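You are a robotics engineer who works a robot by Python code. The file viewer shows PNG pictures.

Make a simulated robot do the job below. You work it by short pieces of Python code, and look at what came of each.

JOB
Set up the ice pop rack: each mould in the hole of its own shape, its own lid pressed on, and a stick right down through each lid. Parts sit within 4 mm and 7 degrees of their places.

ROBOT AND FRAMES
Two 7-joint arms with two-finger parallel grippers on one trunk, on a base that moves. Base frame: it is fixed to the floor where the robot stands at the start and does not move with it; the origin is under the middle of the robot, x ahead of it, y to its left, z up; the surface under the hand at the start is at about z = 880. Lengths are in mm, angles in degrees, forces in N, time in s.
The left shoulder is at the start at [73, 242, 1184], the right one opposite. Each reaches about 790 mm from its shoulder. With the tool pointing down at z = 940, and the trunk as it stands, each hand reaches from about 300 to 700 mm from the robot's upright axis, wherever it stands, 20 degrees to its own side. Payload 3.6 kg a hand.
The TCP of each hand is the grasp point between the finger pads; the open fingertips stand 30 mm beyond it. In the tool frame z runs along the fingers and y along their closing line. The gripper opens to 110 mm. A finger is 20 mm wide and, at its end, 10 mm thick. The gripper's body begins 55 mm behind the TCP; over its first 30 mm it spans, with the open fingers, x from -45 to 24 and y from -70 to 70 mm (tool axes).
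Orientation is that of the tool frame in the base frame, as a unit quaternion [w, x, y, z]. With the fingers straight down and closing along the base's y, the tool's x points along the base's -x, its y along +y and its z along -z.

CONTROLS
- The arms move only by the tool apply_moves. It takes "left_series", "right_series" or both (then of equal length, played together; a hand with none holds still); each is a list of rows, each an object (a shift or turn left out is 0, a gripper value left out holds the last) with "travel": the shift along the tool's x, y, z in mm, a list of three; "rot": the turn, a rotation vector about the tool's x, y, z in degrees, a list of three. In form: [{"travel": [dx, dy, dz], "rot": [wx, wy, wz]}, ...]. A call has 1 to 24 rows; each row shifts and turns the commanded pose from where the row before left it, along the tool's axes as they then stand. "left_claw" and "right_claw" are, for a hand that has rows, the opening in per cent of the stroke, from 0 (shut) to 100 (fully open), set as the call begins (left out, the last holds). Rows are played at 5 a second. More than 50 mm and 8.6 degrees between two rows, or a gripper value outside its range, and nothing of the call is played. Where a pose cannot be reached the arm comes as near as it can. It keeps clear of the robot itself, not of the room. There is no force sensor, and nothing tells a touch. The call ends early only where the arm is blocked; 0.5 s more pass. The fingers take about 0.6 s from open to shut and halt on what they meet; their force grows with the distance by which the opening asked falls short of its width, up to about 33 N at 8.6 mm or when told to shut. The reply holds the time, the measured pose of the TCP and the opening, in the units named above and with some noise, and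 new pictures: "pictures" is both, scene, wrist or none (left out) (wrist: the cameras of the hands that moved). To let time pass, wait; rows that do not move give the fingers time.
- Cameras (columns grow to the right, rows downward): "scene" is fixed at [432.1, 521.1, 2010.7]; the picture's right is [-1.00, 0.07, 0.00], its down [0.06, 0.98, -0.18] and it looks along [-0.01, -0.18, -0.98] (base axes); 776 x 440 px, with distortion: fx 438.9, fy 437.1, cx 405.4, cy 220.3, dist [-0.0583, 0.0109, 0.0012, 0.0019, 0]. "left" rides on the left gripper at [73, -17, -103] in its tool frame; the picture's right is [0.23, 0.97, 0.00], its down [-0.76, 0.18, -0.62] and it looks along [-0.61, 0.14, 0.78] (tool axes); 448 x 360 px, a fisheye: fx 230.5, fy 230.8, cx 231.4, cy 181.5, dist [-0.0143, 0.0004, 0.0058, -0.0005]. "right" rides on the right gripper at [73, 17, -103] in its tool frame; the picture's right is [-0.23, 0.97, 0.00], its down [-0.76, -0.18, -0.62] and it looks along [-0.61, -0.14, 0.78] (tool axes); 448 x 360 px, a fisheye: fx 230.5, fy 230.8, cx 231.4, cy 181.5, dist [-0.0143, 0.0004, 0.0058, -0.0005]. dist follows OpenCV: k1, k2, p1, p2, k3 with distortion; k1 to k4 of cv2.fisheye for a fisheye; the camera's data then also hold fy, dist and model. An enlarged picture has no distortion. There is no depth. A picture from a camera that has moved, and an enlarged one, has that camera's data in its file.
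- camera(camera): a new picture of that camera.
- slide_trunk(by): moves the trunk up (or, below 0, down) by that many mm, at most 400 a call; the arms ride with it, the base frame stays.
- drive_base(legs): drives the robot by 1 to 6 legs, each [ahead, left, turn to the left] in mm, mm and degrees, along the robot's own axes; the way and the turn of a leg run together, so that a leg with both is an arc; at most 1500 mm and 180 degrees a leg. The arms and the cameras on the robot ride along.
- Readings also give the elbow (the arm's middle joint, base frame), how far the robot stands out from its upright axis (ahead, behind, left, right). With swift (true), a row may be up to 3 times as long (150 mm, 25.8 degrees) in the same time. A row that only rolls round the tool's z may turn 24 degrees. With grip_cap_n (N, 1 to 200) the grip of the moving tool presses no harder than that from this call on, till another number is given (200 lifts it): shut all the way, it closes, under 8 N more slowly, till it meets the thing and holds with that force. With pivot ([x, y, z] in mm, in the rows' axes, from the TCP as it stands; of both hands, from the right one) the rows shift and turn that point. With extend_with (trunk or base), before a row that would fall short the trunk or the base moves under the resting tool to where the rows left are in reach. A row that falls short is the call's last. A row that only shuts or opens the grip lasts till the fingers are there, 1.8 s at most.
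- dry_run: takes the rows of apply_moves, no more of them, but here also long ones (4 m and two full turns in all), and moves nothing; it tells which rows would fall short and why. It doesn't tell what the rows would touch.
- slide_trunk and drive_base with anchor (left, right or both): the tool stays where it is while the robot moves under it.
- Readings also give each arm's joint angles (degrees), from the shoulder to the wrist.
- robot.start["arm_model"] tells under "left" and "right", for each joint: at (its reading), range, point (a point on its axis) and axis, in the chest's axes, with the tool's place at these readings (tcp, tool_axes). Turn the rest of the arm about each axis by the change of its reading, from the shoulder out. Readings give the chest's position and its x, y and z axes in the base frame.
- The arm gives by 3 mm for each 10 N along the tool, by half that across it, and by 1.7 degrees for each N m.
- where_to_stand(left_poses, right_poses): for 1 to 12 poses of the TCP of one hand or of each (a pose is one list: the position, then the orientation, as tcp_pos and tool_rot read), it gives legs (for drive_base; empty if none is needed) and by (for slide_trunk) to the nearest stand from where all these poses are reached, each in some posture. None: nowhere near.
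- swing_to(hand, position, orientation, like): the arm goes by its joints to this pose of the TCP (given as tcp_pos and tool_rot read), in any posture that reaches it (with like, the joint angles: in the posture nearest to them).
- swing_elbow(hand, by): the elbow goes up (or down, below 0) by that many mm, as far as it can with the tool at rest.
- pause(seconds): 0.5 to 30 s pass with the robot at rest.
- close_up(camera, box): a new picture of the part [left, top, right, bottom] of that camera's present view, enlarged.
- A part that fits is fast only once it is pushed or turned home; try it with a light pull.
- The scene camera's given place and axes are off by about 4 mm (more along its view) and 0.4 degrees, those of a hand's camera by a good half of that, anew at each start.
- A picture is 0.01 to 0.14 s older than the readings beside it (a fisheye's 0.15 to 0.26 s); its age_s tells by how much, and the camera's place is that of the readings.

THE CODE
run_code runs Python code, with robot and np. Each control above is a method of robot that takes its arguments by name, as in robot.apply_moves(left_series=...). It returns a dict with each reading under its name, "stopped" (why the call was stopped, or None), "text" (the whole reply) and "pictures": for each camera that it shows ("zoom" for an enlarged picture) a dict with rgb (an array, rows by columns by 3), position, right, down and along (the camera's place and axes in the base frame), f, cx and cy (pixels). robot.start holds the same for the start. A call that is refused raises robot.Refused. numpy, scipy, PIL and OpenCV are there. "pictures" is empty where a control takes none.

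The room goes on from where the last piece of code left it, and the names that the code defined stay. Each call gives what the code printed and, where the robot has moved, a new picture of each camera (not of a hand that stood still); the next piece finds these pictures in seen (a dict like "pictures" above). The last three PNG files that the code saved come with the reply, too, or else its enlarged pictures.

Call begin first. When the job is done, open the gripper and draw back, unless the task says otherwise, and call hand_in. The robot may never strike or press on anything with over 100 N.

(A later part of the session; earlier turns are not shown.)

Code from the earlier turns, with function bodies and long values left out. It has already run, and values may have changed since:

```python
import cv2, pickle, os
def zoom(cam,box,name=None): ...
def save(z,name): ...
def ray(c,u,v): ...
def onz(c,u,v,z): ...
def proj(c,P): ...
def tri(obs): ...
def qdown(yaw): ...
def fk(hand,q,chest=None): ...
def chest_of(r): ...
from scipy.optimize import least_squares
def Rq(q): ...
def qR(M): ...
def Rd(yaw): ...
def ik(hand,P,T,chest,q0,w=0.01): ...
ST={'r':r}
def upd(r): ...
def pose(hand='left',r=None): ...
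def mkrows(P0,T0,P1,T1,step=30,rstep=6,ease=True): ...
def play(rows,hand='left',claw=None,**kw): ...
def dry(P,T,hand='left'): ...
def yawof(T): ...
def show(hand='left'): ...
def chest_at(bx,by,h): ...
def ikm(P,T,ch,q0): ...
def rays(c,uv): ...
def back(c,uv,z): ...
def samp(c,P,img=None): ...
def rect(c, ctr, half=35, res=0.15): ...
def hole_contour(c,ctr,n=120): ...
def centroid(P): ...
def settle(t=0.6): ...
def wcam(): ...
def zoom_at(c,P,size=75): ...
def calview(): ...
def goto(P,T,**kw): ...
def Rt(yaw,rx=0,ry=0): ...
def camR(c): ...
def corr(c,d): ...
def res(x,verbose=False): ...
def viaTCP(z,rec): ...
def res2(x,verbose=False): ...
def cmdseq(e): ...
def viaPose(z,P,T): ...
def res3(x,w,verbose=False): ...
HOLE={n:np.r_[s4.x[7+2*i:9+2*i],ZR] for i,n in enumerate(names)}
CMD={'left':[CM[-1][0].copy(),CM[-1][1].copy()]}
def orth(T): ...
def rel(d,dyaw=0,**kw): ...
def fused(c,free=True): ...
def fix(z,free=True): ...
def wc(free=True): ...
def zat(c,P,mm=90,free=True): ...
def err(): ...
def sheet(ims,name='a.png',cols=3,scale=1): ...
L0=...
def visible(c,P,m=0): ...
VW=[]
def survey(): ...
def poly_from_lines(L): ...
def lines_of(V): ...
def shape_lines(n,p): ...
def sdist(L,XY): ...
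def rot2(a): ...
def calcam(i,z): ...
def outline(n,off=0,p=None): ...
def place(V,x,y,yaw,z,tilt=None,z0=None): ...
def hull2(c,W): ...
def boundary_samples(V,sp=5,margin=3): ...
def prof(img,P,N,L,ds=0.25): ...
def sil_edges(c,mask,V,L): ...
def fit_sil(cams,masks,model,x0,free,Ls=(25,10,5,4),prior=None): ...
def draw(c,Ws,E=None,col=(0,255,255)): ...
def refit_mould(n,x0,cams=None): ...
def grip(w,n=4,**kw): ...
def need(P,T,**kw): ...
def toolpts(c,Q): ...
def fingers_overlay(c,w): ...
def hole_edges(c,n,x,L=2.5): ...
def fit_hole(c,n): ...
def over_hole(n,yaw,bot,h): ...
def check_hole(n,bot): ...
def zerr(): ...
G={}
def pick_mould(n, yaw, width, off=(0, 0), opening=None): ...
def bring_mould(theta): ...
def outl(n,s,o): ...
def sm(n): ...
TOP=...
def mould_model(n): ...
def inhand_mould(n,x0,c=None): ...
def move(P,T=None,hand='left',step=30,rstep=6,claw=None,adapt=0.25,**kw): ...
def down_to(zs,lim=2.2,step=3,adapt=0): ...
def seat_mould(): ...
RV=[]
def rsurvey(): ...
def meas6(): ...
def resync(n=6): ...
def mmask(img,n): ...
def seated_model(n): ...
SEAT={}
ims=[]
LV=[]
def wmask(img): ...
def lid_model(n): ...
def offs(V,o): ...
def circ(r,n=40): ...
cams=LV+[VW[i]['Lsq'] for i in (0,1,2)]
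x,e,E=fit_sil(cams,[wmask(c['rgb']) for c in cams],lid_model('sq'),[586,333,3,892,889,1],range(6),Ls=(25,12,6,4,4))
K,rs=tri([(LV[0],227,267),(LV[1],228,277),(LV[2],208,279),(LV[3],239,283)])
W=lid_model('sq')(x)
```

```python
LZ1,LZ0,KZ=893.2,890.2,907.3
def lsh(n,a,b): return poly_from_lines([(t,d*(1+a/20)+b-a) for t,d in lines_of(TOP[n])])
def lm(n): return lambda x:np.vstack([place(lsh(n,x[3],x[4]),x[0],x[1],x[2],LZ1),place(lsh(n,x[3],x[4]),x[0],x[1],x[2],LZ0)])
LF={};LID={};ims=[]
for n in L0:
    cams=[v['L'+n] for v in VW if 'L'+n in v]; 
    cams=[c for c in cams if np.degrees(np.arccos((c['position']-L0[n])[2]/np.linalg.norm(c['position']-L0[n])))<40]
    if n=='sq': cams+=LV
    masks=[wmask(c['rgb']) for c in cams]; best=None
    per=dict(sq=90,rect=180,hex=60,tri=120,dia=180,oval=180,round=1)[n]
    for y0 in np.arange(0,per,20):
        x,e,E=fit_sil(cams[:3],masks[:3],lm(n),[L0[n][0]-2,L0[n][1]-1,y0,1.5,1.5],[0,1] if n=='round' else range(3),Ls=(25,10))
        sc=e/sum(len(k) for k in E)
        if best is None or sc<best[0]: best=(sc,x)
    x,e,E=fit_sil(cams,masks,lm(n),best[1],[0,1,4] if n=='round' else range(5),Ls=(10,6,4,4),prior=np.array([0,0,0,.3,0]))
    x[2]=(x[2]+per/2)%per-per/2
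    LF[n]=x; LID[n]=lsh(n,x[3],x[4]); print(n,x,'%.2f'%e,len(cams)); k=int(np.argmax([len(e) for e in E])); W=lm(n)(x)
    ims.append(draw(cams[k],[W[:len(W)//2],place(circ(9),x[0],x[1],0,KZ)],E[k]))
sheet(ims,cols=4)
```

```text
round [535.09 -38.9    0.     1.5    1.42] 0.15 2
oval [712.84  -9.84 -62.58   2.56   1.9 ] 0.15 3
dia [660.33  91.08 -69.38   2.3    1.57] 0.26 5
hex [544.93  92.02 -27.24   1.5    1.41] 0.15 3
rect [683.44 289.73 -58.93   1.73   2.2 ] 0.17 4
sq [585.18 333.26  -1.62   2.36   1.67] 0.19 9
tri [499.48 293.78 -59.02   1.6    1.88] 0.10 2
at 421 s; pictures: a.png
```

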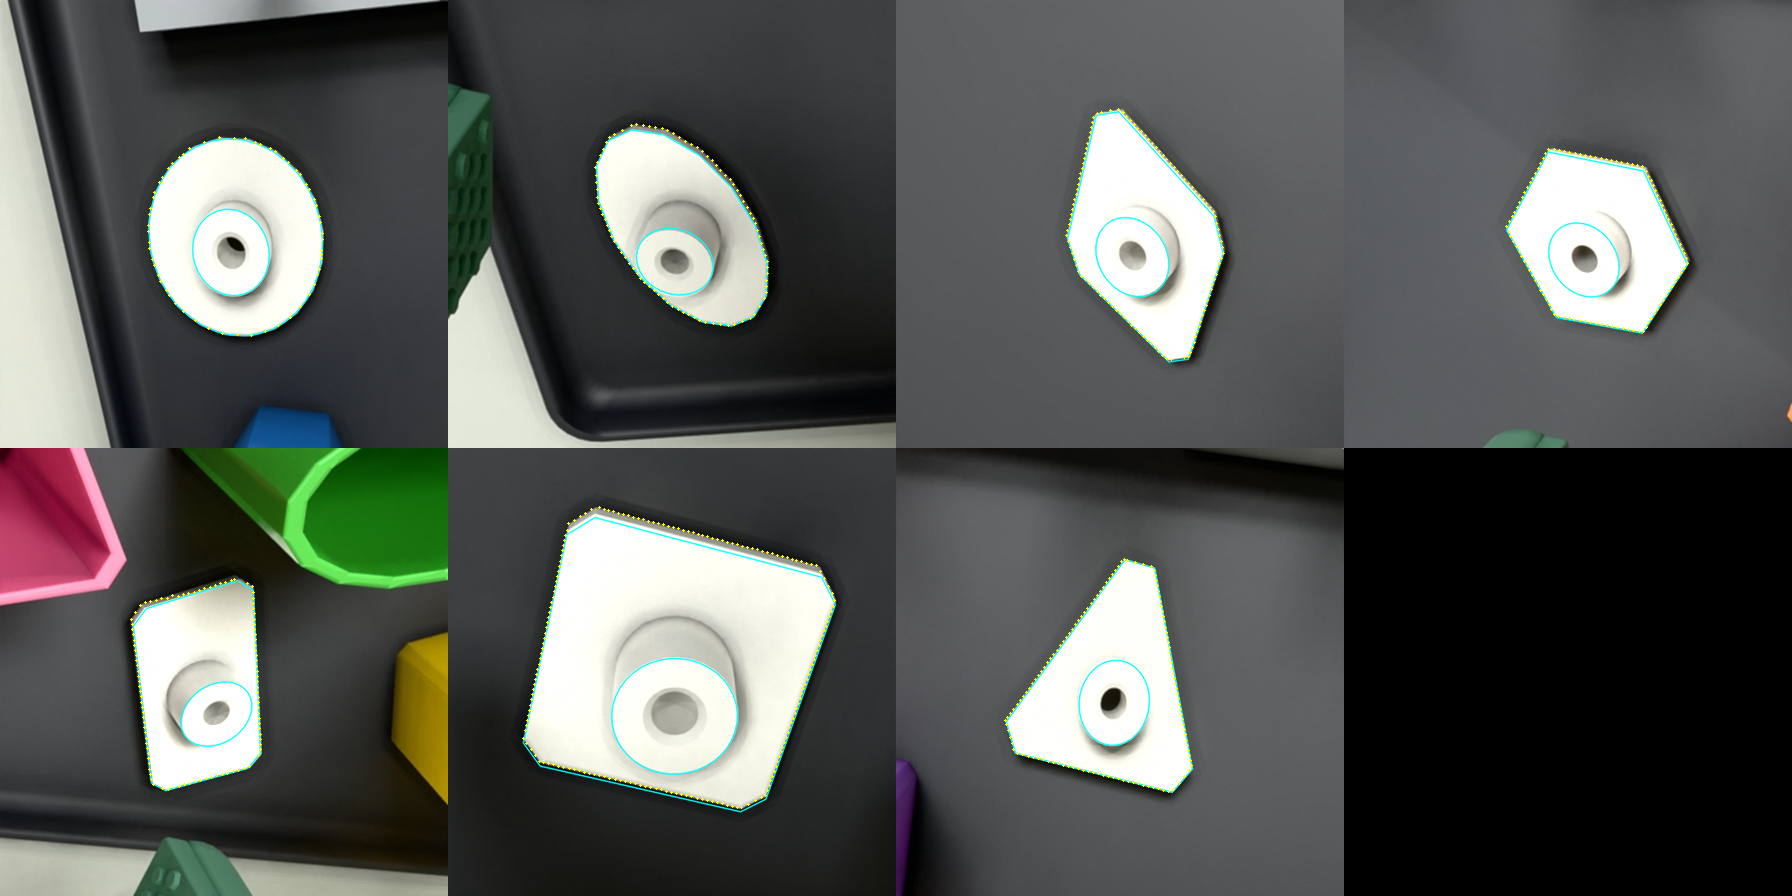

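```python
def poly_samples(W,sp=1.2,margin=0.5):
    idx=[]
    for i in range(len(W)):
        l=np.linalg.norm(W[(i+1)%len(W)]-W[i]); k=max(1,int((l-2*margin)/sp))
        for s_ in (np.linspace(margin/l,1-margin/l,k) if k>1 else [.5]): idx.append((i,(i+1)%len(W),s_))
    a=np.array(idx); return a[:,0].astype(int),a[:,1].astype(int),a[:,2]
def isfinger(C): return (C[...,1]-C[...,0]>10)&(C[...,1]>1.2*C[...,0])&(C[...,2]>0.55*C[...,1])&(C[...,2]<1.05*C[...,1])
def fit_edges(cams,model,x0,free,Ls=(8,4,3),prior=None,vis=None,gmin=1.2,sign=None,fs=0.15):
    x=np.array(x0,float); x0=x.copy(); free=list(free); Ws=model(x); SM=[poly_samples(W) for W in Ws]
    imgs=[cv2.GaussianBlur(c['rgb'].astype(np.float32),(0,0),0.9) for c in cams]
    for L in Ls:
        Ws=model(x); OB_=[]
        for c,img in zip(cams,imgs):
            ob=[]
            for k,(W,(i,j,s_)) in enumerate(zip(Ws,SM)):
                uv=proj(c,W); p=uv[i]*(1-s_[:,None])+uv[j]*s_[:,None]; t=uv[j]-uv[i]; t/=np.linalg.norm(t,axis=1)[:,None]; N=np.c_[t[:,1],-t[:,0]]
                if np.mean(np.sum((p-uv.mean(0))*N,1))<0: N=-N
                ss_,C=prof(img,p,N,L+2); dC=np.gradient(C,axis=1)*4; g=np.linalg.norm(dC,axis=2)/1.732
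                if sign is not None and sign[k]: g=g*(sign[k]*dC.sum(2)>0)
                ok=~np.isnan(g).any(1)&~isfinger(np.nan_to_num(C)).any(1)
                P3=W[i]*(1-s_[:,None])+W[j]*s_[:,None]
                if vis is not None: ok&=vis(c,k,P3,p,N,x)
                keep=[];pts=[]
                for m in np.where(ok)[0]:
                    gg=g[m]*np.exp(-0.5*(ss_/(1.2*L))**2); a=np.argmax(gg)
                    if a<6 or a>len(gg)-7 or g[m,a]<gmin: continue
                    w=np.maximum(g[m,a-6:a+7]-0.5*g[m,a],0); keep.append(m); pts.append(p[m]+N[m]*(w@ss_[a-6:a+7]/w.sum()))
                ob.append((np.array(keep,int),np.array(pts).reshape(-1,2)))
            OB_.append(ob)
        def f(y):
            xx=x.copy(); xx[free]=y; Ws=model(xx); out=[]
            for c,ob in zip(cams,OB_):
                for W,(i,j,s_),(keep,pts) in zip(Ws,SM,ob):
                    if len(keep)==0: continue
                    uv=proj(c,W); a=uv[i[keep]]; t=uv[j[keep]]-a; t/=np.linalg.norm(t,axis=1)[:,None]
                    out.append(((pts-a)[:,0]*t[:,1]-(pts-a)[:,1]*t[:,0])*np.dot(W.mean(0)-c['position'],c['along'])/c['f'])
            out.append((xx-x0)*(prior if prior is not None else 1e-4))
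            return np.concatenate(out)
        ss=least_squares(f,x[free],loss='cauchy',f_scale=fs if L<6 else 0.5); x[free]=ss.x
    return x,np.median(np.abs(ss.fun[:-len(x)])),[np.vstack([p for _,p in ob]) for ob in OB_]
ZM=972.1; INS={}; OUS={}; ims=[]
for n in HOLE:
    cams=[v[n] for v in RV if n in v]; rows=[]
    mod=lambda x:[place(TOP[n]*x[4]/20,x[0],x[1],x[2],x[3]),place(TOP[n]*x[5]/20,x[0],x[1],x[2],x[3])]
    for c in cams:
        x,e,E=fit_edges([c],mod,[*SEAT[n][:3],ZM,20,17.7],[0,1,4,5] if n=='round' else [0,1,2,4,5],Ls=(5,3,2.5),sign=[0,1]); rows.append(np.r_[x,e])
    rows=np.array(rows); m=np.median(rows,0); print(n,m,'sd',rows.std(0)); INS[n]=m[5]/20; OUS[n]=m[4]/20; SEAT[n][:3]=m[:3]; ims.append(draw(c,mod(x),E[0]))
sheet(ims,cols=4)
```

```text
tri [521.42 478.79   5.02 972.1   20.15  17.5    0.05] sd [0.27 0.5  0.16 0.   0.06 0.06 0.02]
dia [438.   510.04   4.82 972.1   19.88  17.64   0.05] sd [0.25 0.45 0.06 0.   0.02 0.03 0.01]
oval [514.98 556.7    5.24 972.1   20.    17.31   0.06] sd [0.15 0.37 0.14 0.   0.13 0.06 0.  ]
hex [431.65 588.32   5.68 972.1   19.92  17.96   0.03] sd [0.09 0.36 0.09 0.   0.06 0.04 0.01]
sq [508.12 634.9    5.38 972.1   20.03  17.81   0.04] sd [0.14 0.27 0.11 0.   0.04 0.07 0.02]
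rect [423.71 665.95   5.37 972.1   20.03  17.03   0.03] sd [0.14 0.25 0.07 0.   0.06 0.03 0.03]
round [500.71 712.43   5.3  972.1   19.99  17.94   0.07] sd [0.21 0.22 0.   0.   0.07 0.07 0.01]
at 421 s; pictures: a.png
```

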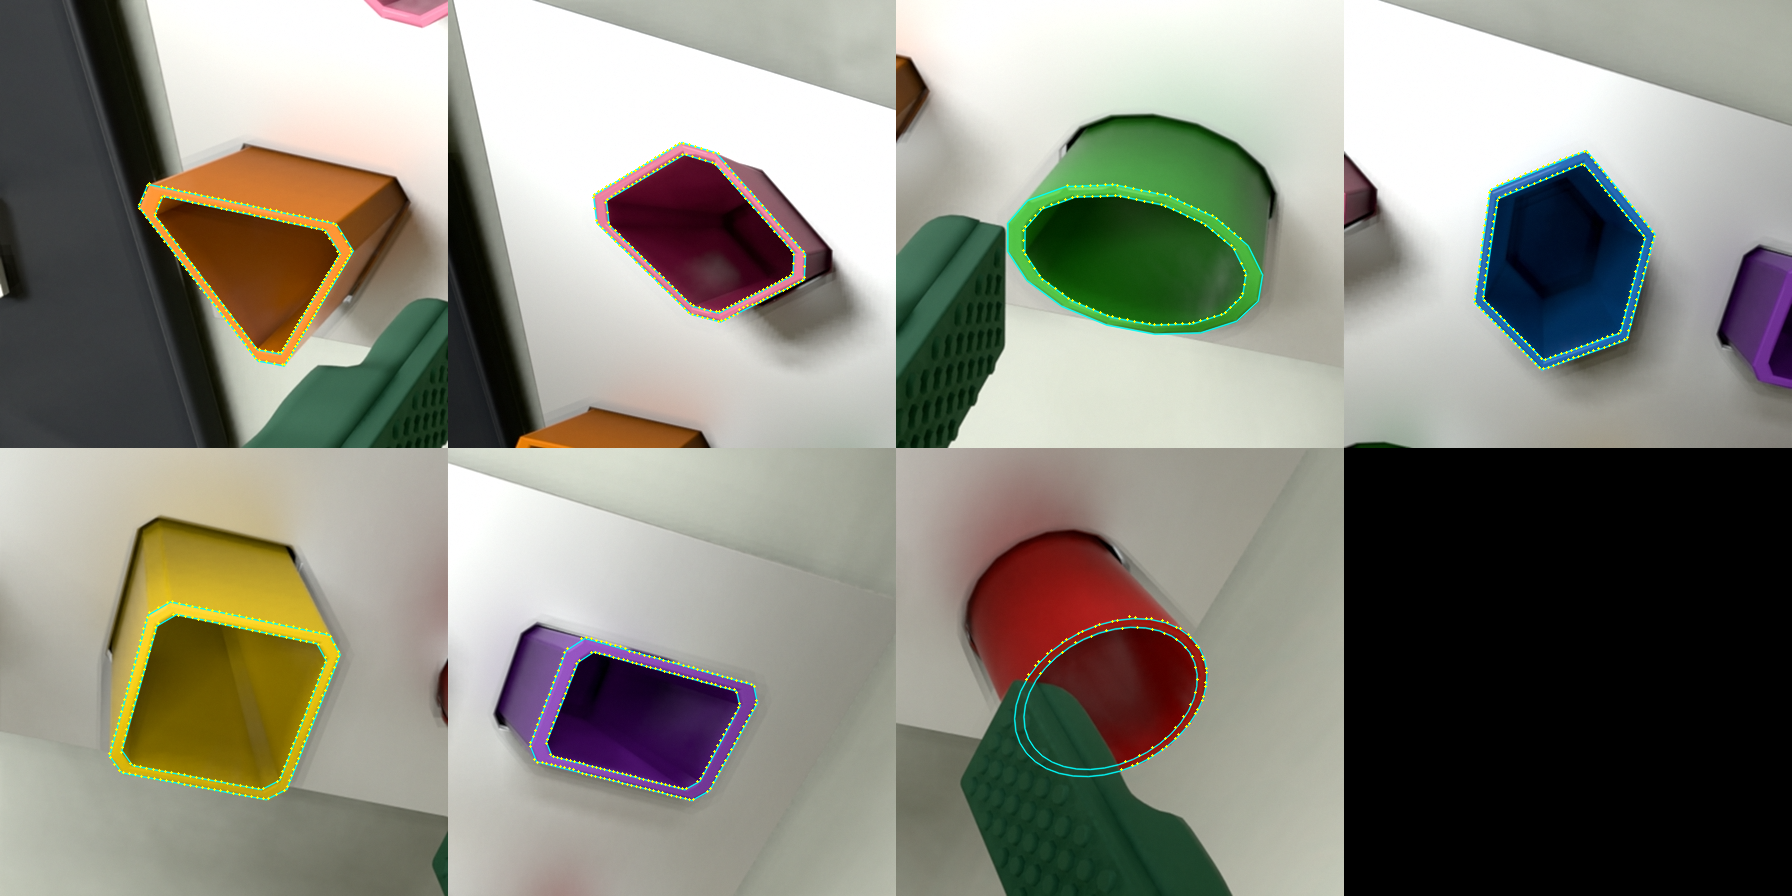

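```python
def lid_polys(n,x,org=np.zeros(3),Rh=np.eye(3)):
    # x: x,y,yaw,z(plate top),tx,ty
    return [org+place(V,x[0],x[1],x[2],x[3]+dz,x[4:6],x[3])@Rh.T for V,dz in ((LID[n],0),(LID[n],-3),(circ(8.95,24),14.1),(circ(4.45,16),14.1))]
def lid_vis(model,hand_w=None):
    def vis(c,k,P3,p,N,x):
        Ws=model(x); ok=np.ones(len(p),bool)
        if k<2:
            eq=hull2(c,np.vstack([Ws[2],Ws[2]-(Ws[2].mean(0)-Ws[0].mean(0))]))[1]; ok&=(p@eq[:,:2].T+eq[:,2]).max(1)>6
        if k==1:
            eq=hull2(c,Ws[0])[1]; ok&=(p@eq[:,:2].T+eq[:,2]).max(1)>3.5
        if hand_w is not None:
            for sg in (1,-1):
                B=toolpts(c,[[a,sg*(hand_w/2+b),zz] for a in (-10.5,10.5) for b in (0,13) for zz in (30,-30)]); eq=hull2(c,B)[1]
                if k<2: ok&=(p@eq[:,:2].T+eq[:,2]).max(1)>3
        return ok
    return vis
def refit_lid(n,x0,w):
    settle(); c=wc(); z=zat(c,[x0[0],x0[1],897],75)
    x,e,E=fit_sil([z],[wmask(z['rgb'])],lambda x:np.vstack(lid_polys(n,x)[:2]),[*x0[:3],LZ1,0,0],[0,1] if n=='round' else [0,1,2],Ls=(18,8))
    mod=lambda x:lid_polys(n,x)
    x,e,E=fit_edges([z],mod,x,[0,1] if n=='round' else [0,1,2],Ls=(4,3),vis=lid_vis(mod,w),sign=[-1,-1,0,0])
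    print('refit lid',n,x[:3],'d',x[:3]-x0[:3],'res %.2f'%e,len(E[0])); return x[:3],draw(z,mod(x),E[0])
def inhand_lid(n,x0,free=True,Ls=(10,5,3,3)):
    settle(); c=wc(free); Rh=c['T']@Rd(0).T; x0=np.r_[x0,0,0][:6]
    z=zat(c,c['P']+Rh@np.array([x0[0],x0[1],x0[3]+2]),66,free); mod=lambda x:lid_polys(n,x,z['P'],Rh)
    x,e,E=fit_edges([z],mod,x0,[0,1,3,4,5] if n=='round' else range(6),Ls=Ls,vis=lid_vis(mod,17),sign=[-1,-1,0,0] if free else None,prior=np.array([.05,.05,.05,1.0,.3,.3]))
    print('inhand lid',n,x,'res %.2f'%e,len(E[0])); return x,draw(z,mod(x),E[0])
def pick_lid(n,yaw,zg=924.8):
    x=LF[n][:3].copy()
    need(np.r_[x[:2],1040],yaw,claw=34/1.1); need(np.r_[x[:2],975],yaw,step=20); need(np.r_[x[:2],946],yaw,step=10)
    x1,im=refit_lid(n,x,34)
    if np.linalg.norm(x1[:2]-x[:2])>3 or abs(x1[2]-x[2])>3: save(im,'a.png'); raise RuntimeError('refit differs')
    x=0.3*x+0.7*x1
    need(np.r_[x[:2],zg],yaw,step=5); e=zerr(); print('defl',e)
    if e[2]>2.5: raise RuntimeError('contact on the way down')
    grip(21); grip(0,5); err(); dz=LZ1-wc()['P'][2]
    rel([0,0,6],step=3); rel([0,0,25],step=10)
    xh,im2=inhand_lid(n,[0,0,x[2]-yaw,dz]); G.update(n=n,xh=xh,ims=[im,im2]); print('expected dz',dz)
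pick_lid('sq',0); sheet(G['ims'],scale=1.7)
```

```text
refit lid sq [584.34 332.51  -1.74] d [-0.83 -0.76 -0.12] res 0.09 173
defl [-0.35 -0.06  0.3 ]
cmd [584.48 332.71 924.9 ] yaw -0.00 err [ 0.32 -0.01  1.3 ] [-0.23  0.23  0.  ] w 16.5 q [75.3, 76.8, -72.5, 107.5, 116.1, -104.0, 82.5] elz 1136.3
inhand lid sq [  0.47  -0.09  -1.8  -31.82  -0.46   0.2 ] res 0.09 114
expected dz -32.206785876285835
at 435 s; pictures: scene, left, a.png
```

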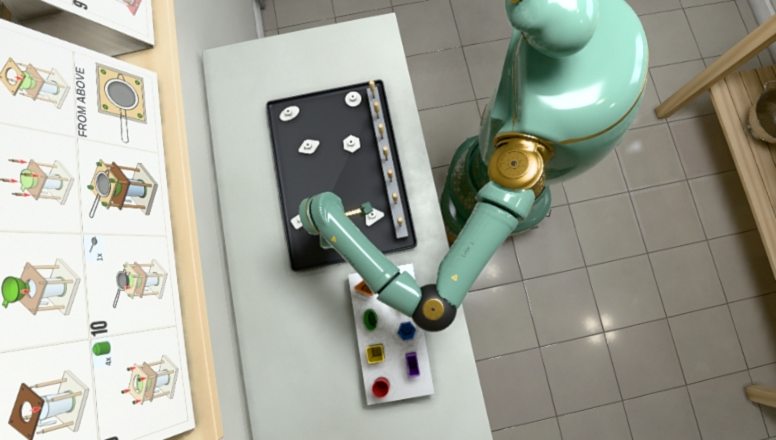

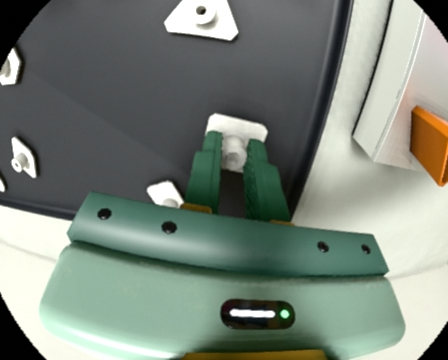

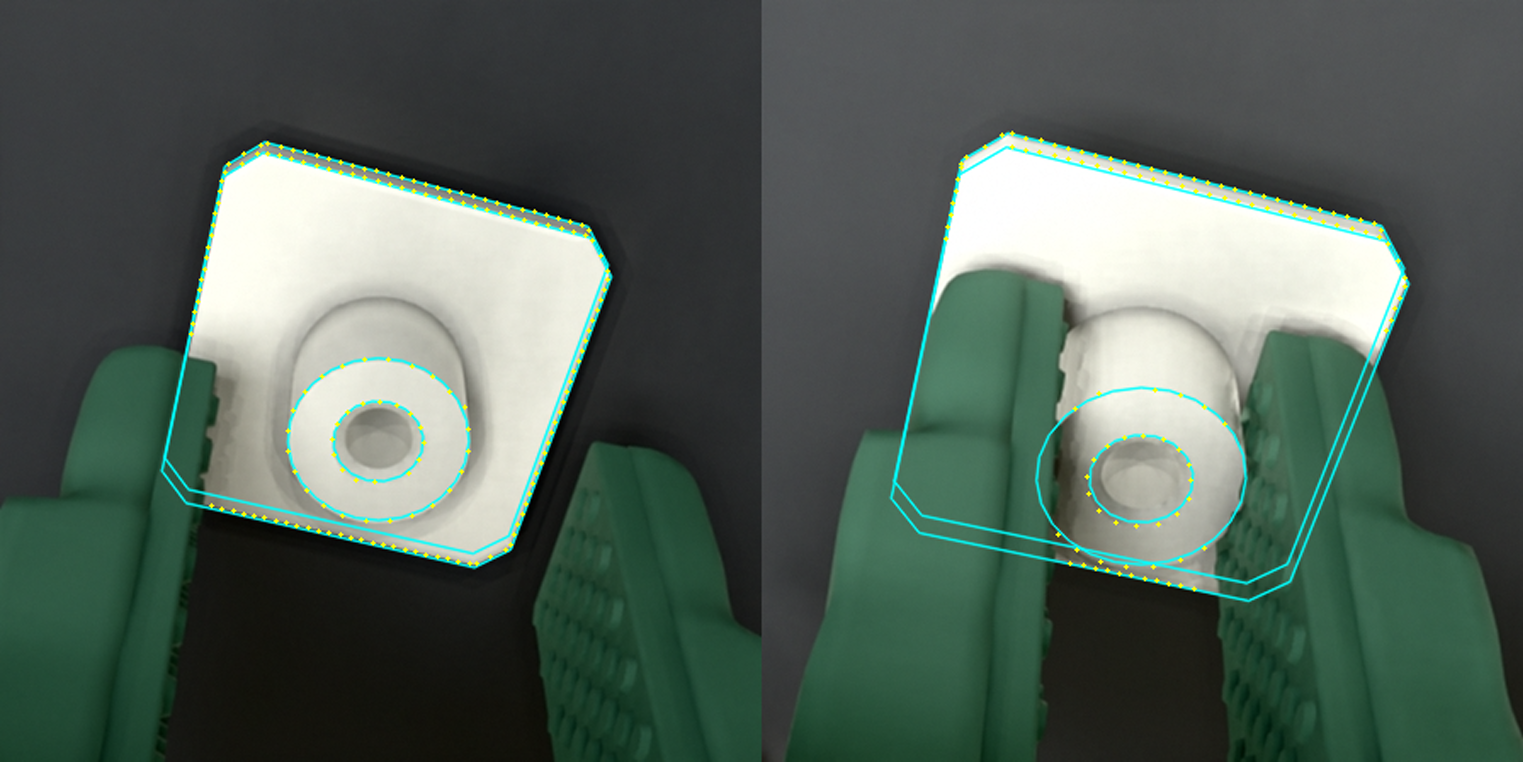

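```python
def check_rim(n,xh):
    settle(); c=wc(); z=zat(c,np.r_[SEAT[n][:2],ZM+5],66); Rh=z['T']@Rd(0).T
    Lp=lid_polys(n,xh,z['P'],Rh); eqL=hull2(z,np.vstack(Lp[:2]+[lid_polys(n,xh-np.array([0,0,0,6,0,0]),z['P'],Rh)[1]*0.8+0.2*lid_polys(n,xh-np.array([0,0,0,6,0,0]),z['P'],Rh)[1].mean(0)]))[1]
    mod=lambda x:[place(TOP[n]*OUS[n],x[0],x[1],x[2],x[3]),place(TOP[n]*INS[n],x[0],x[1],x[2],x[3])]
    def vis(c,k,P3,p,N,x): return ((p@eqL[:,:2].T+eqL[:,2]).max(1)>8)
    x0=np.r_[SEAT[n][:3],ZM]
    global isfinger; old=isfinger
    if n=='oval': isfinger=lambda C:old(C)&(C[...,2]>C[...,0]+8)
    try: x,e,E=fit_edges([z],mod,x0,[0,1] if n=='round' else [0,1,2],Ls=(7,4,3),vis=vis,sign=[0,1],prior=np.array([.1,.1,.2,1]))
    finally: isfinger=old
    B=z['P']+Rh@np.array([xh[0],xh[1],xh[3]]); th=yawof(z['T'])+xh[2]; per=PER[n]
    d=x[:2]-B[:2]; dth=0 if n=='round' else (x[2]-th+per/2)%per-per/2
    print('rim',n,x[:3],'vs SEAT',x[:3]-x0[:3],'n',len(E[0]),'res %.2f'%e,'need',d,'dyaw %.2f'%dth,'fused-cmd',z['P']-CMD['left'][0])
    return d,dth,draw(z,mod(x)+Lp[:1],E[0])
PER=dict(sq=90,rect=180,hex=60,tri=120,dia=180,oval=180,round=360)
def bring_lid(yaw_near):
    n,xh=G['n'],G['xh']; per=PER[n]
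    yaw=yaw_near if n=='round' else yaw_near+(SEAT[n][2]-xh[2]-yaw_near+per/2)%per-per/2
    xy=SEAT[n][:2]-rot2(yaw)@xh[:2]; G['zs']=ZM+3-xh[3]
    P=CMD['left'][0]; need([P[0],P[1],1055],yawof(CMD['left'][1]))
    need(np.r_[xy,1055],yaw); need(np.r_[xy,G['zs']+25],yaw,step=8); err()
    d,dth,im=check_rim(n,xh); G.update(d=d,dth=dth); G['ims'].append(im)
bring_lid(5); sheet(G['ims'][-1:],scale=2)
```

```text
cmd [ 508.07  635.33 1031.65] yaw 7.18 err [ 0.93  1.47 -0.95] [ 0.1   0.24 -0.07] w 16.5 q [99.8, 108.4, -80.7, 86.9, 132.5, -124.2, 48.6] elz 1174.6
rim sq [507.96 634.92   5.52] vs SEAT [-0.16  0.02  0.14] n 73 res 0.07 need [-1.38 -1.22] dyaw 0.14 fused-cmd [ 0.84  0.78 -0.4 ]
at 442 s; pictures: scene, left, a.png
```

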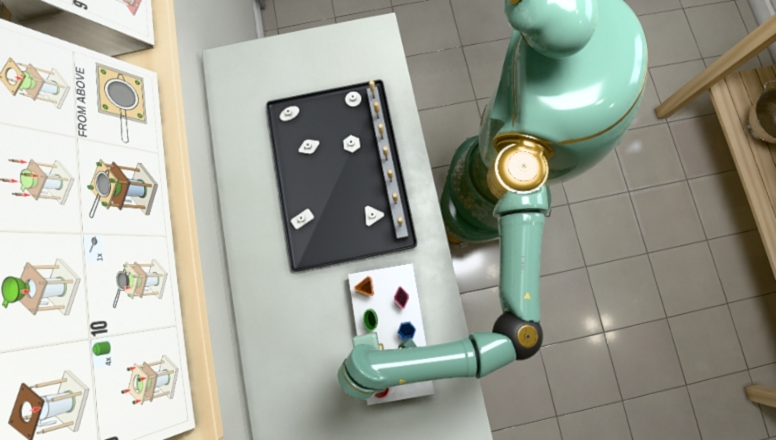

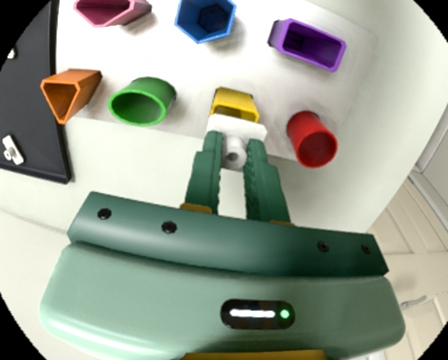

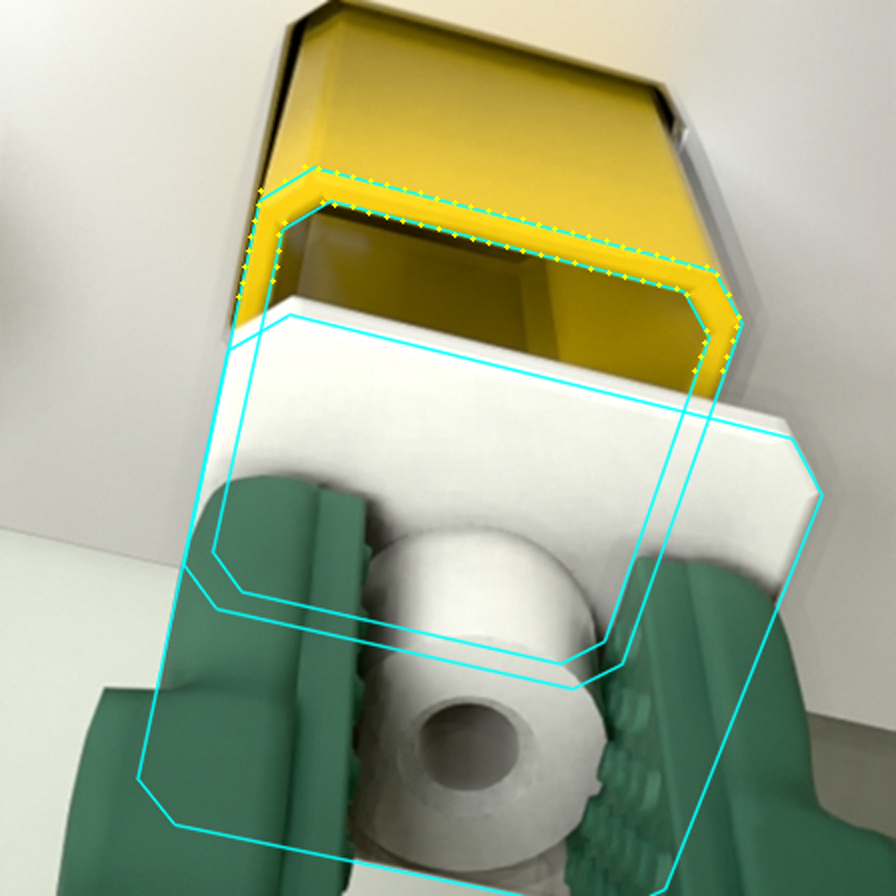

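```python
n=G['n']; xh=G['xh']; ims=[]
for h in (19,15,15):
    P=CMD['left'][0]; rel(np.r_[G['d'],G['zs']+h-P[2]],G['dth']*0.7,step=4,adapt=0)
    G['d'],G['dth'],im=check_rim(n,xh); ims.append(im)
sheet(ims,scale=1.3)
```

```text
rim sq [508.27 634.85   5.06] vs SEAT [ 0.15 -0.05 -0.32] n 55 res 0.11 need [1.3  0.69] dyaw -0.29 fused-cmd [-0.17  0.04  0.79]
rim sq [508.03 633.75   4.98] vs SEAT [-0.09 -1.15 -0.4 ] n 57 res 0.10 need [-1.06 -0.59] dyaw -0.30 fused-cmd [ 0.65 -0.47 -0.16]
rim sq [508.56 634.79   5.18] vs SEAT [ 0.44 -0.11 -0.2 ] n 53 res 0.13 need [0.72 0.18] dyaw 0.20 fused-cmd [0.47 0.44 0.1 ]
at 447 s; pictures: scene, left, a.png
```

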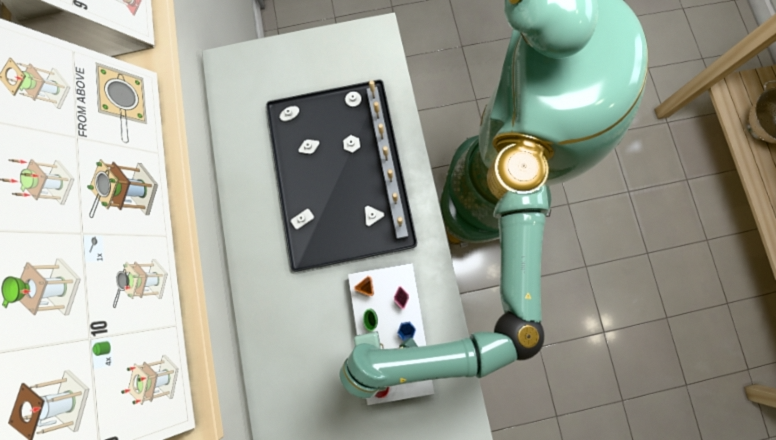

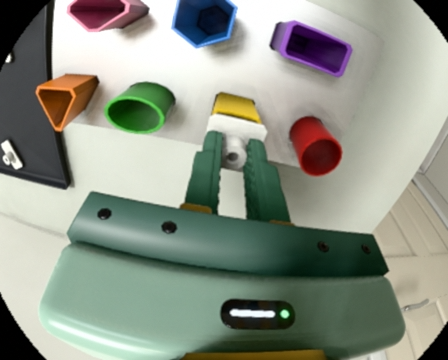

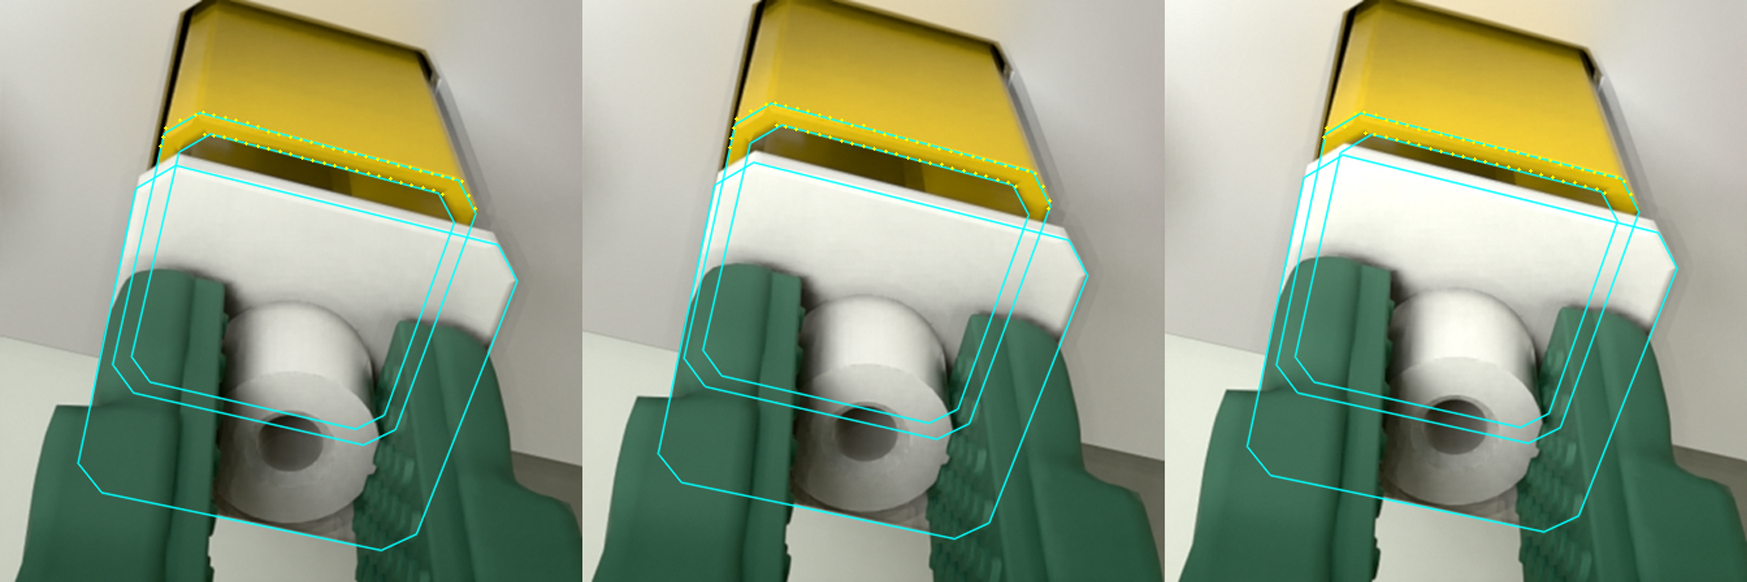

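```python
rel([0.39,0.17,-6],0.05,step=3,adapt=0)
zs=G['zs']; ims=[]
for h in (6,4,2,0):
    ok=down_to([zs+h],lim=2.0,step=2); settle(0.5); c=wc(False); ims.append(zat(c,np.r_[SEAT[n][:2],ZM],70,False))
    if not ok: break
sheet(ims,cols=4)
```

```text
z 1012.9193343848241 defl [ 0.93  0.66 -0.14]
z 1010.9193343848241 defl [ 0.27  0.75 -0.2 ]
z 1008.9193343848241 defl [ 1.09 -0.03  0.32]
z 1006.9193343848241 defl [ 0.83 -0.09  2.  ]
at 452 s; pictures: scene, left, a.png
```

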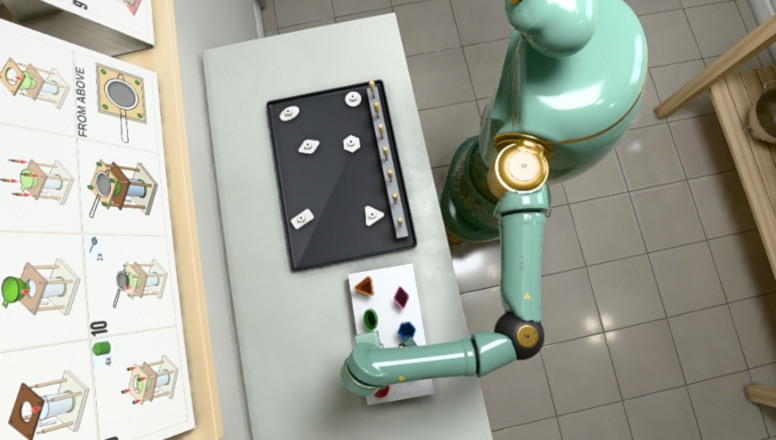

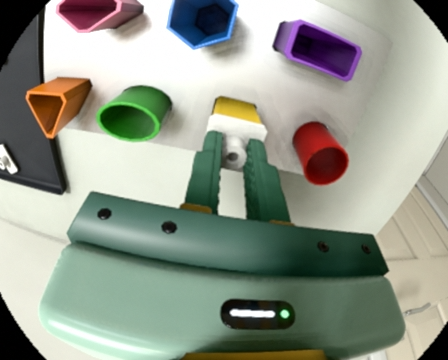

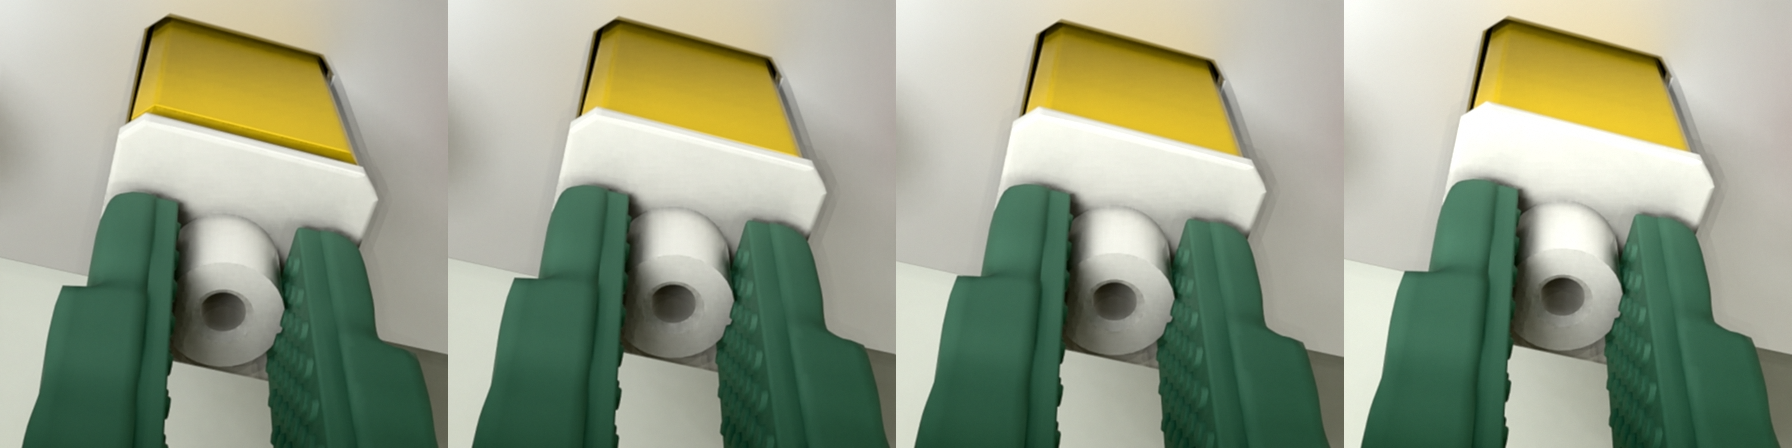

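```python
def press(hs,zs):
    out=[]
    for h in hs:
        P=CMD['left'][0].copy(); P[2]=zs+h; move(P,step=1.5,adapt=0); e=zerr(); out.append(h+e[2])
        print('cmd %+.1f real %+.2f force~%.0f N'%(h,h+e[2],e[2]/0.3),'lat',e[:2],'w',ST['r']['left_grip_width'])
    return out
press([-1.5,-3,-4.5,-6,-7.5],zs)
x2,im=inhand_lid('sq',xh,free=False,Ls=(6,4,3)); save(cv2.resize(im,None,fx=2,fy=2),'a.png')
```

```text
cmd -1.5 real +1.87 force~11 N lat [0.16 0.7 ] w 16.5
cmd -3.0 real +1.83 force~16 N lat [0.04 0.59] w 16.5
cmd -4.5 real +1.86 force~21 N lat [0.2  0.58] w 16.5
cmd -6.0 real +2.20 force~27 N lat [-0.1  -0.27] w 16.5
cmd -7.5 real +2.20 force~32 N lat [ 0.1  -0.28] w 16.5
inhand lid sq [  0.4   -0.12  -2.19 -31.85  -0.73   0.88] res 0.10 107
at 455 s; pictures: scene, a.png
```

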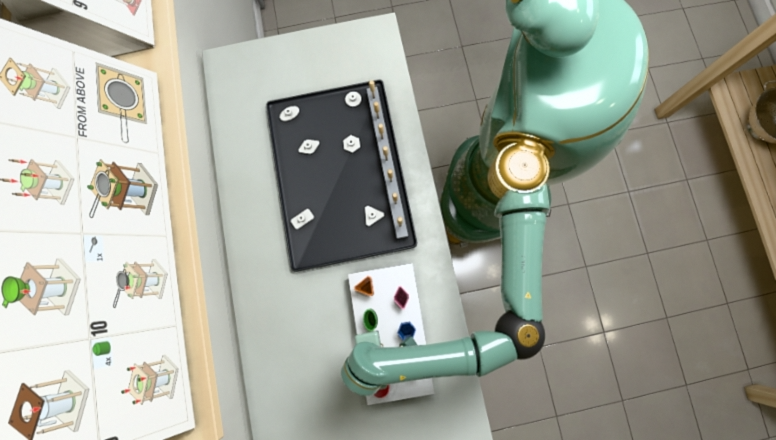

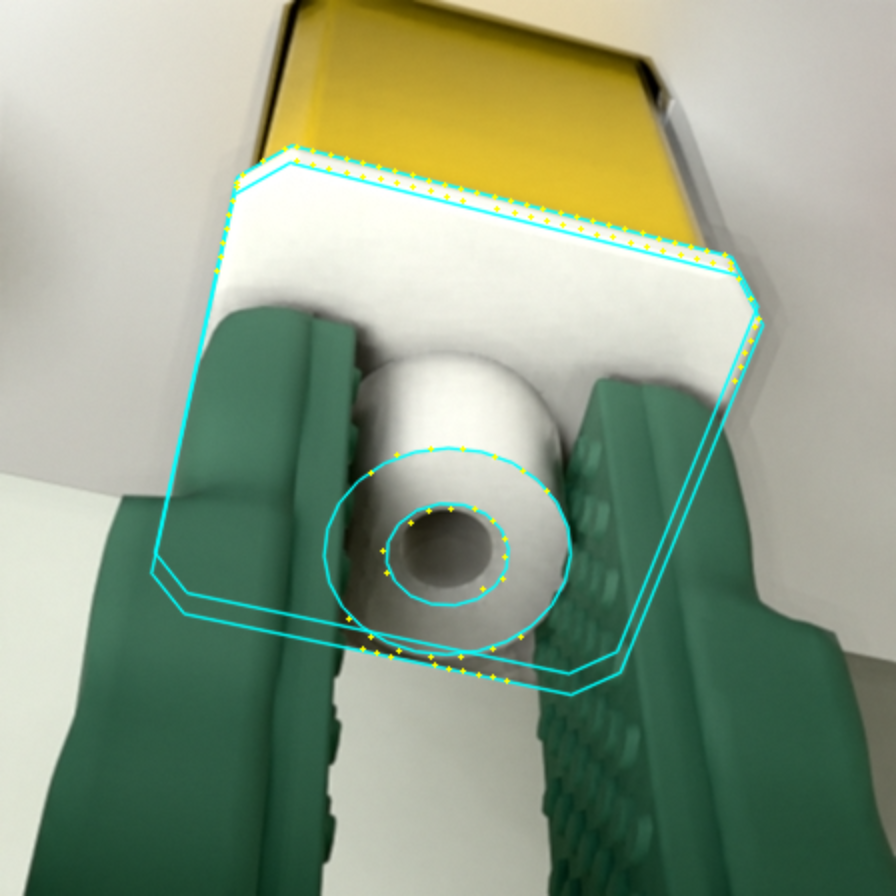

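```python
def snap(n,mm=70,free=False):
    settle(0.5); c=wc(free); return zat(c,np.r_[SEAT[n][:2],ZM-5],mm,free)
press([-3,0,2],zs); a=snap('sq')
press([4,6],zs); b=snap('sq'); 
sheet([a,b],scale=1.8)
```

```text
cmd -3.0 real +2.38 force~18 N lat [-0.05 -0.34] w 16.5
cmd +0.0 real +2.41 force~8 N lat [-0.15 -0.21] w 16.5
cmd +2.0 real +2.05 force~0 N lat [ 0.42 -0.02] w 16.5
cmd +4.0 real +3.40 force~-2 N lat [ 0.27 -1.18] w 16.5
cmd +6.0 real +6.01 force~0 N lat [ 0.2 -0.8] w 16.5
at 460 s; pictures: scene, left, a.png
```

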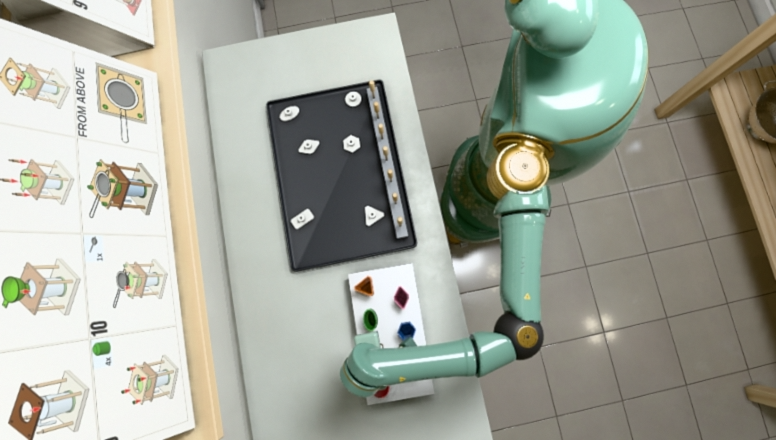

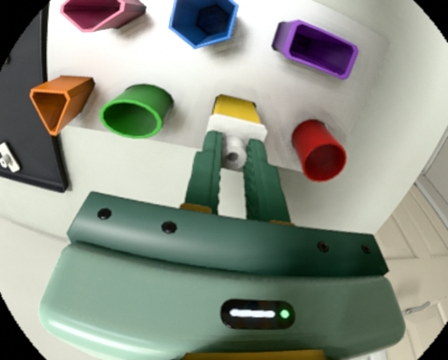

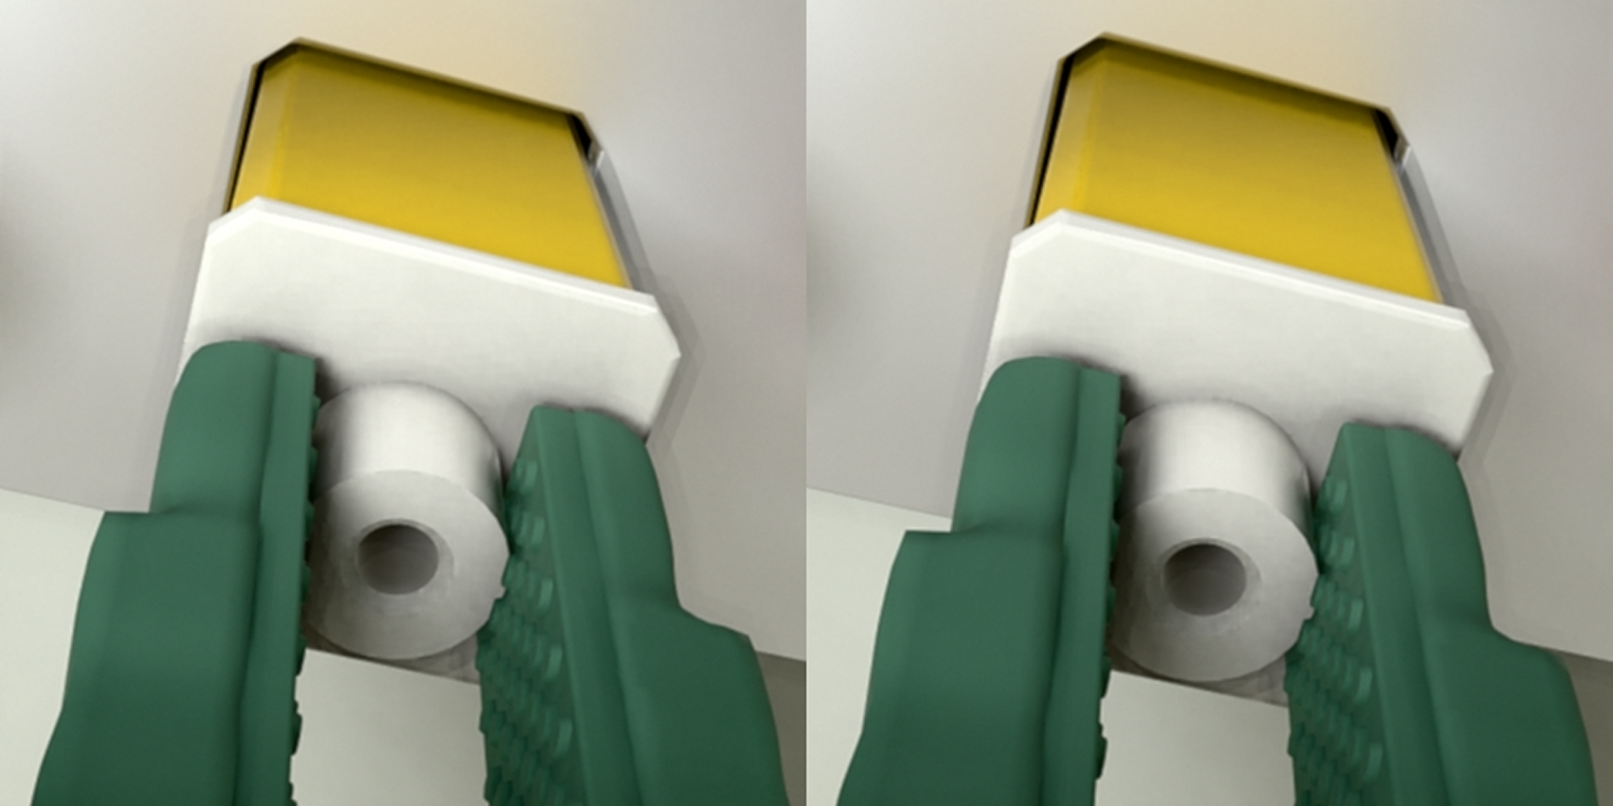

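```python
press([10,14],zs); b=snap('sq'); sheet([b],scale=1.8)
```

```text
cmd +10.0 real +10.00 force~-0 N lat [ 0.53 -0.13] w 16.5
cmd +14.0 real +14.65 force~2 N lat [0.89 0.41] w 16.5
at 463 s; pictures: scene, left, a.png
```

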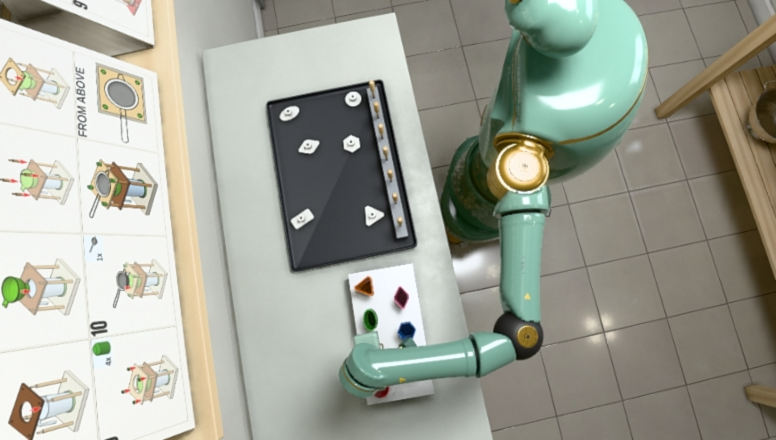

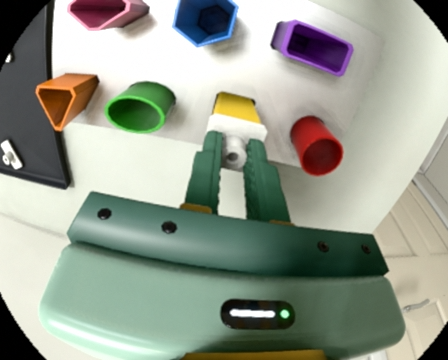

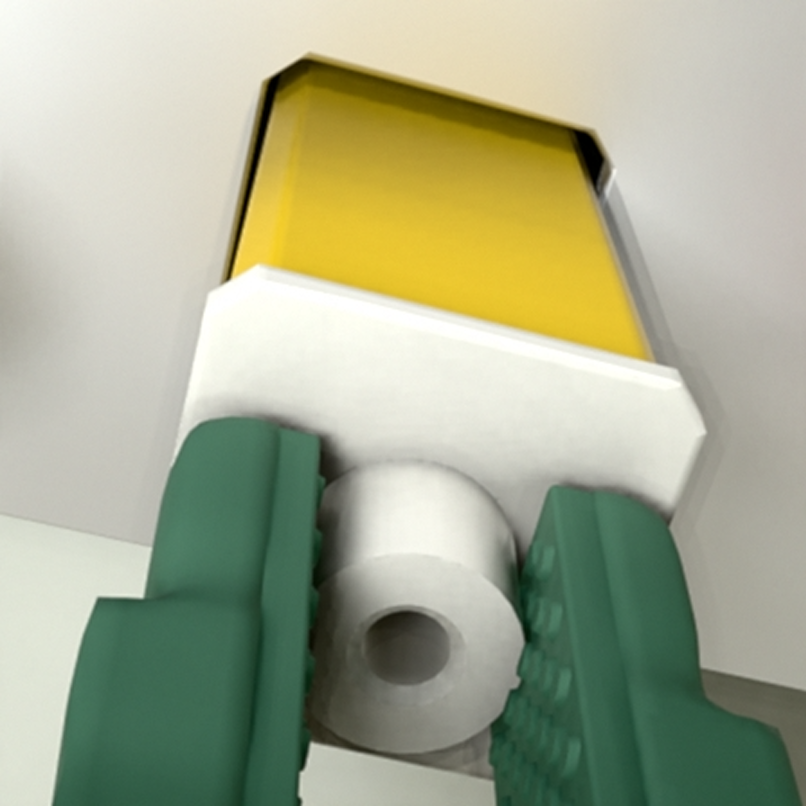

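```python
press([8,4,1,-2,1.5],zs)
grip(19,3); grip(32,3); rel([0,0,25],step=6); rel([0,0,20],step=10); err()
def lid_seated(n,cams,x0=None):
    x0=np.array([*SEAT[n][:3],ZM+4,0,0]) if x0 is None else x0; mod=lambda x:lid_polys(n,x)
    x,e,E=fit_edges(cams,mod,x0,[0,1,3,4,5] if n=='round' else range(6),Ls=(9,5,3,3),vis=lid_vis(mod),prior=np.array([.05,.05,.05,.1,.2,.2]))
    print('seated lid',n,x,'vs rim',x[:3]-SEAT[n][:3],'res %.2f'%e); return x,[draw(c,mod(x),e_) for c,e_ in zip(cams,E)]
cams=[]; grip(90)
for P,T in [([508,635,1040],Rt(5)),([560,635,1040],Rt(5)),([430,635,1035],Rt(5,0,15)),([508,700,1035],Rt(-85,0,20))]:
    need(P,T); settle(); c=wc(); cams.append(zat(c,np.r_[SEAT['sq'][:2],975],70))
x,ims=lid_seated('sq',cams); sheet(cams+ims,cols=4)
```

```text
cmd +8.0 real +8.66 force~2 N lat [0.68 1.15] w 16.5
cmd +4.0 real +3.97 force~-0 N lat [-0.05  0.03] w 16.5
cmd +1.0 real +0.77 force~-1 N lat [-0.31  0.01] w 16.5
cmd -2.0 real +0.98 force~10 N lat [ 0.33 -0.11] w 16.5
cmd +1.5 real +0.96 force~-2 N lat [ 0.4  -0.07] w 16.5
cmd [ 507.36  634.52 1053.24] yaw 6.91 err [ 0.14 -0.12 -0.64] [-0.1  -0.24 -0.26] w 31.7 q [99.7, 107.9, -76.9, 86.4, 136.1, -130.1, 51.9] elz 1177.9
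seated lid sq [508.56 633.8    4.8  975.66  -1.29   1.23] vs rim [ 0.44 -1.1  -0.58] res 0.09
at 484 s; pictures: scene, left, a.png
```

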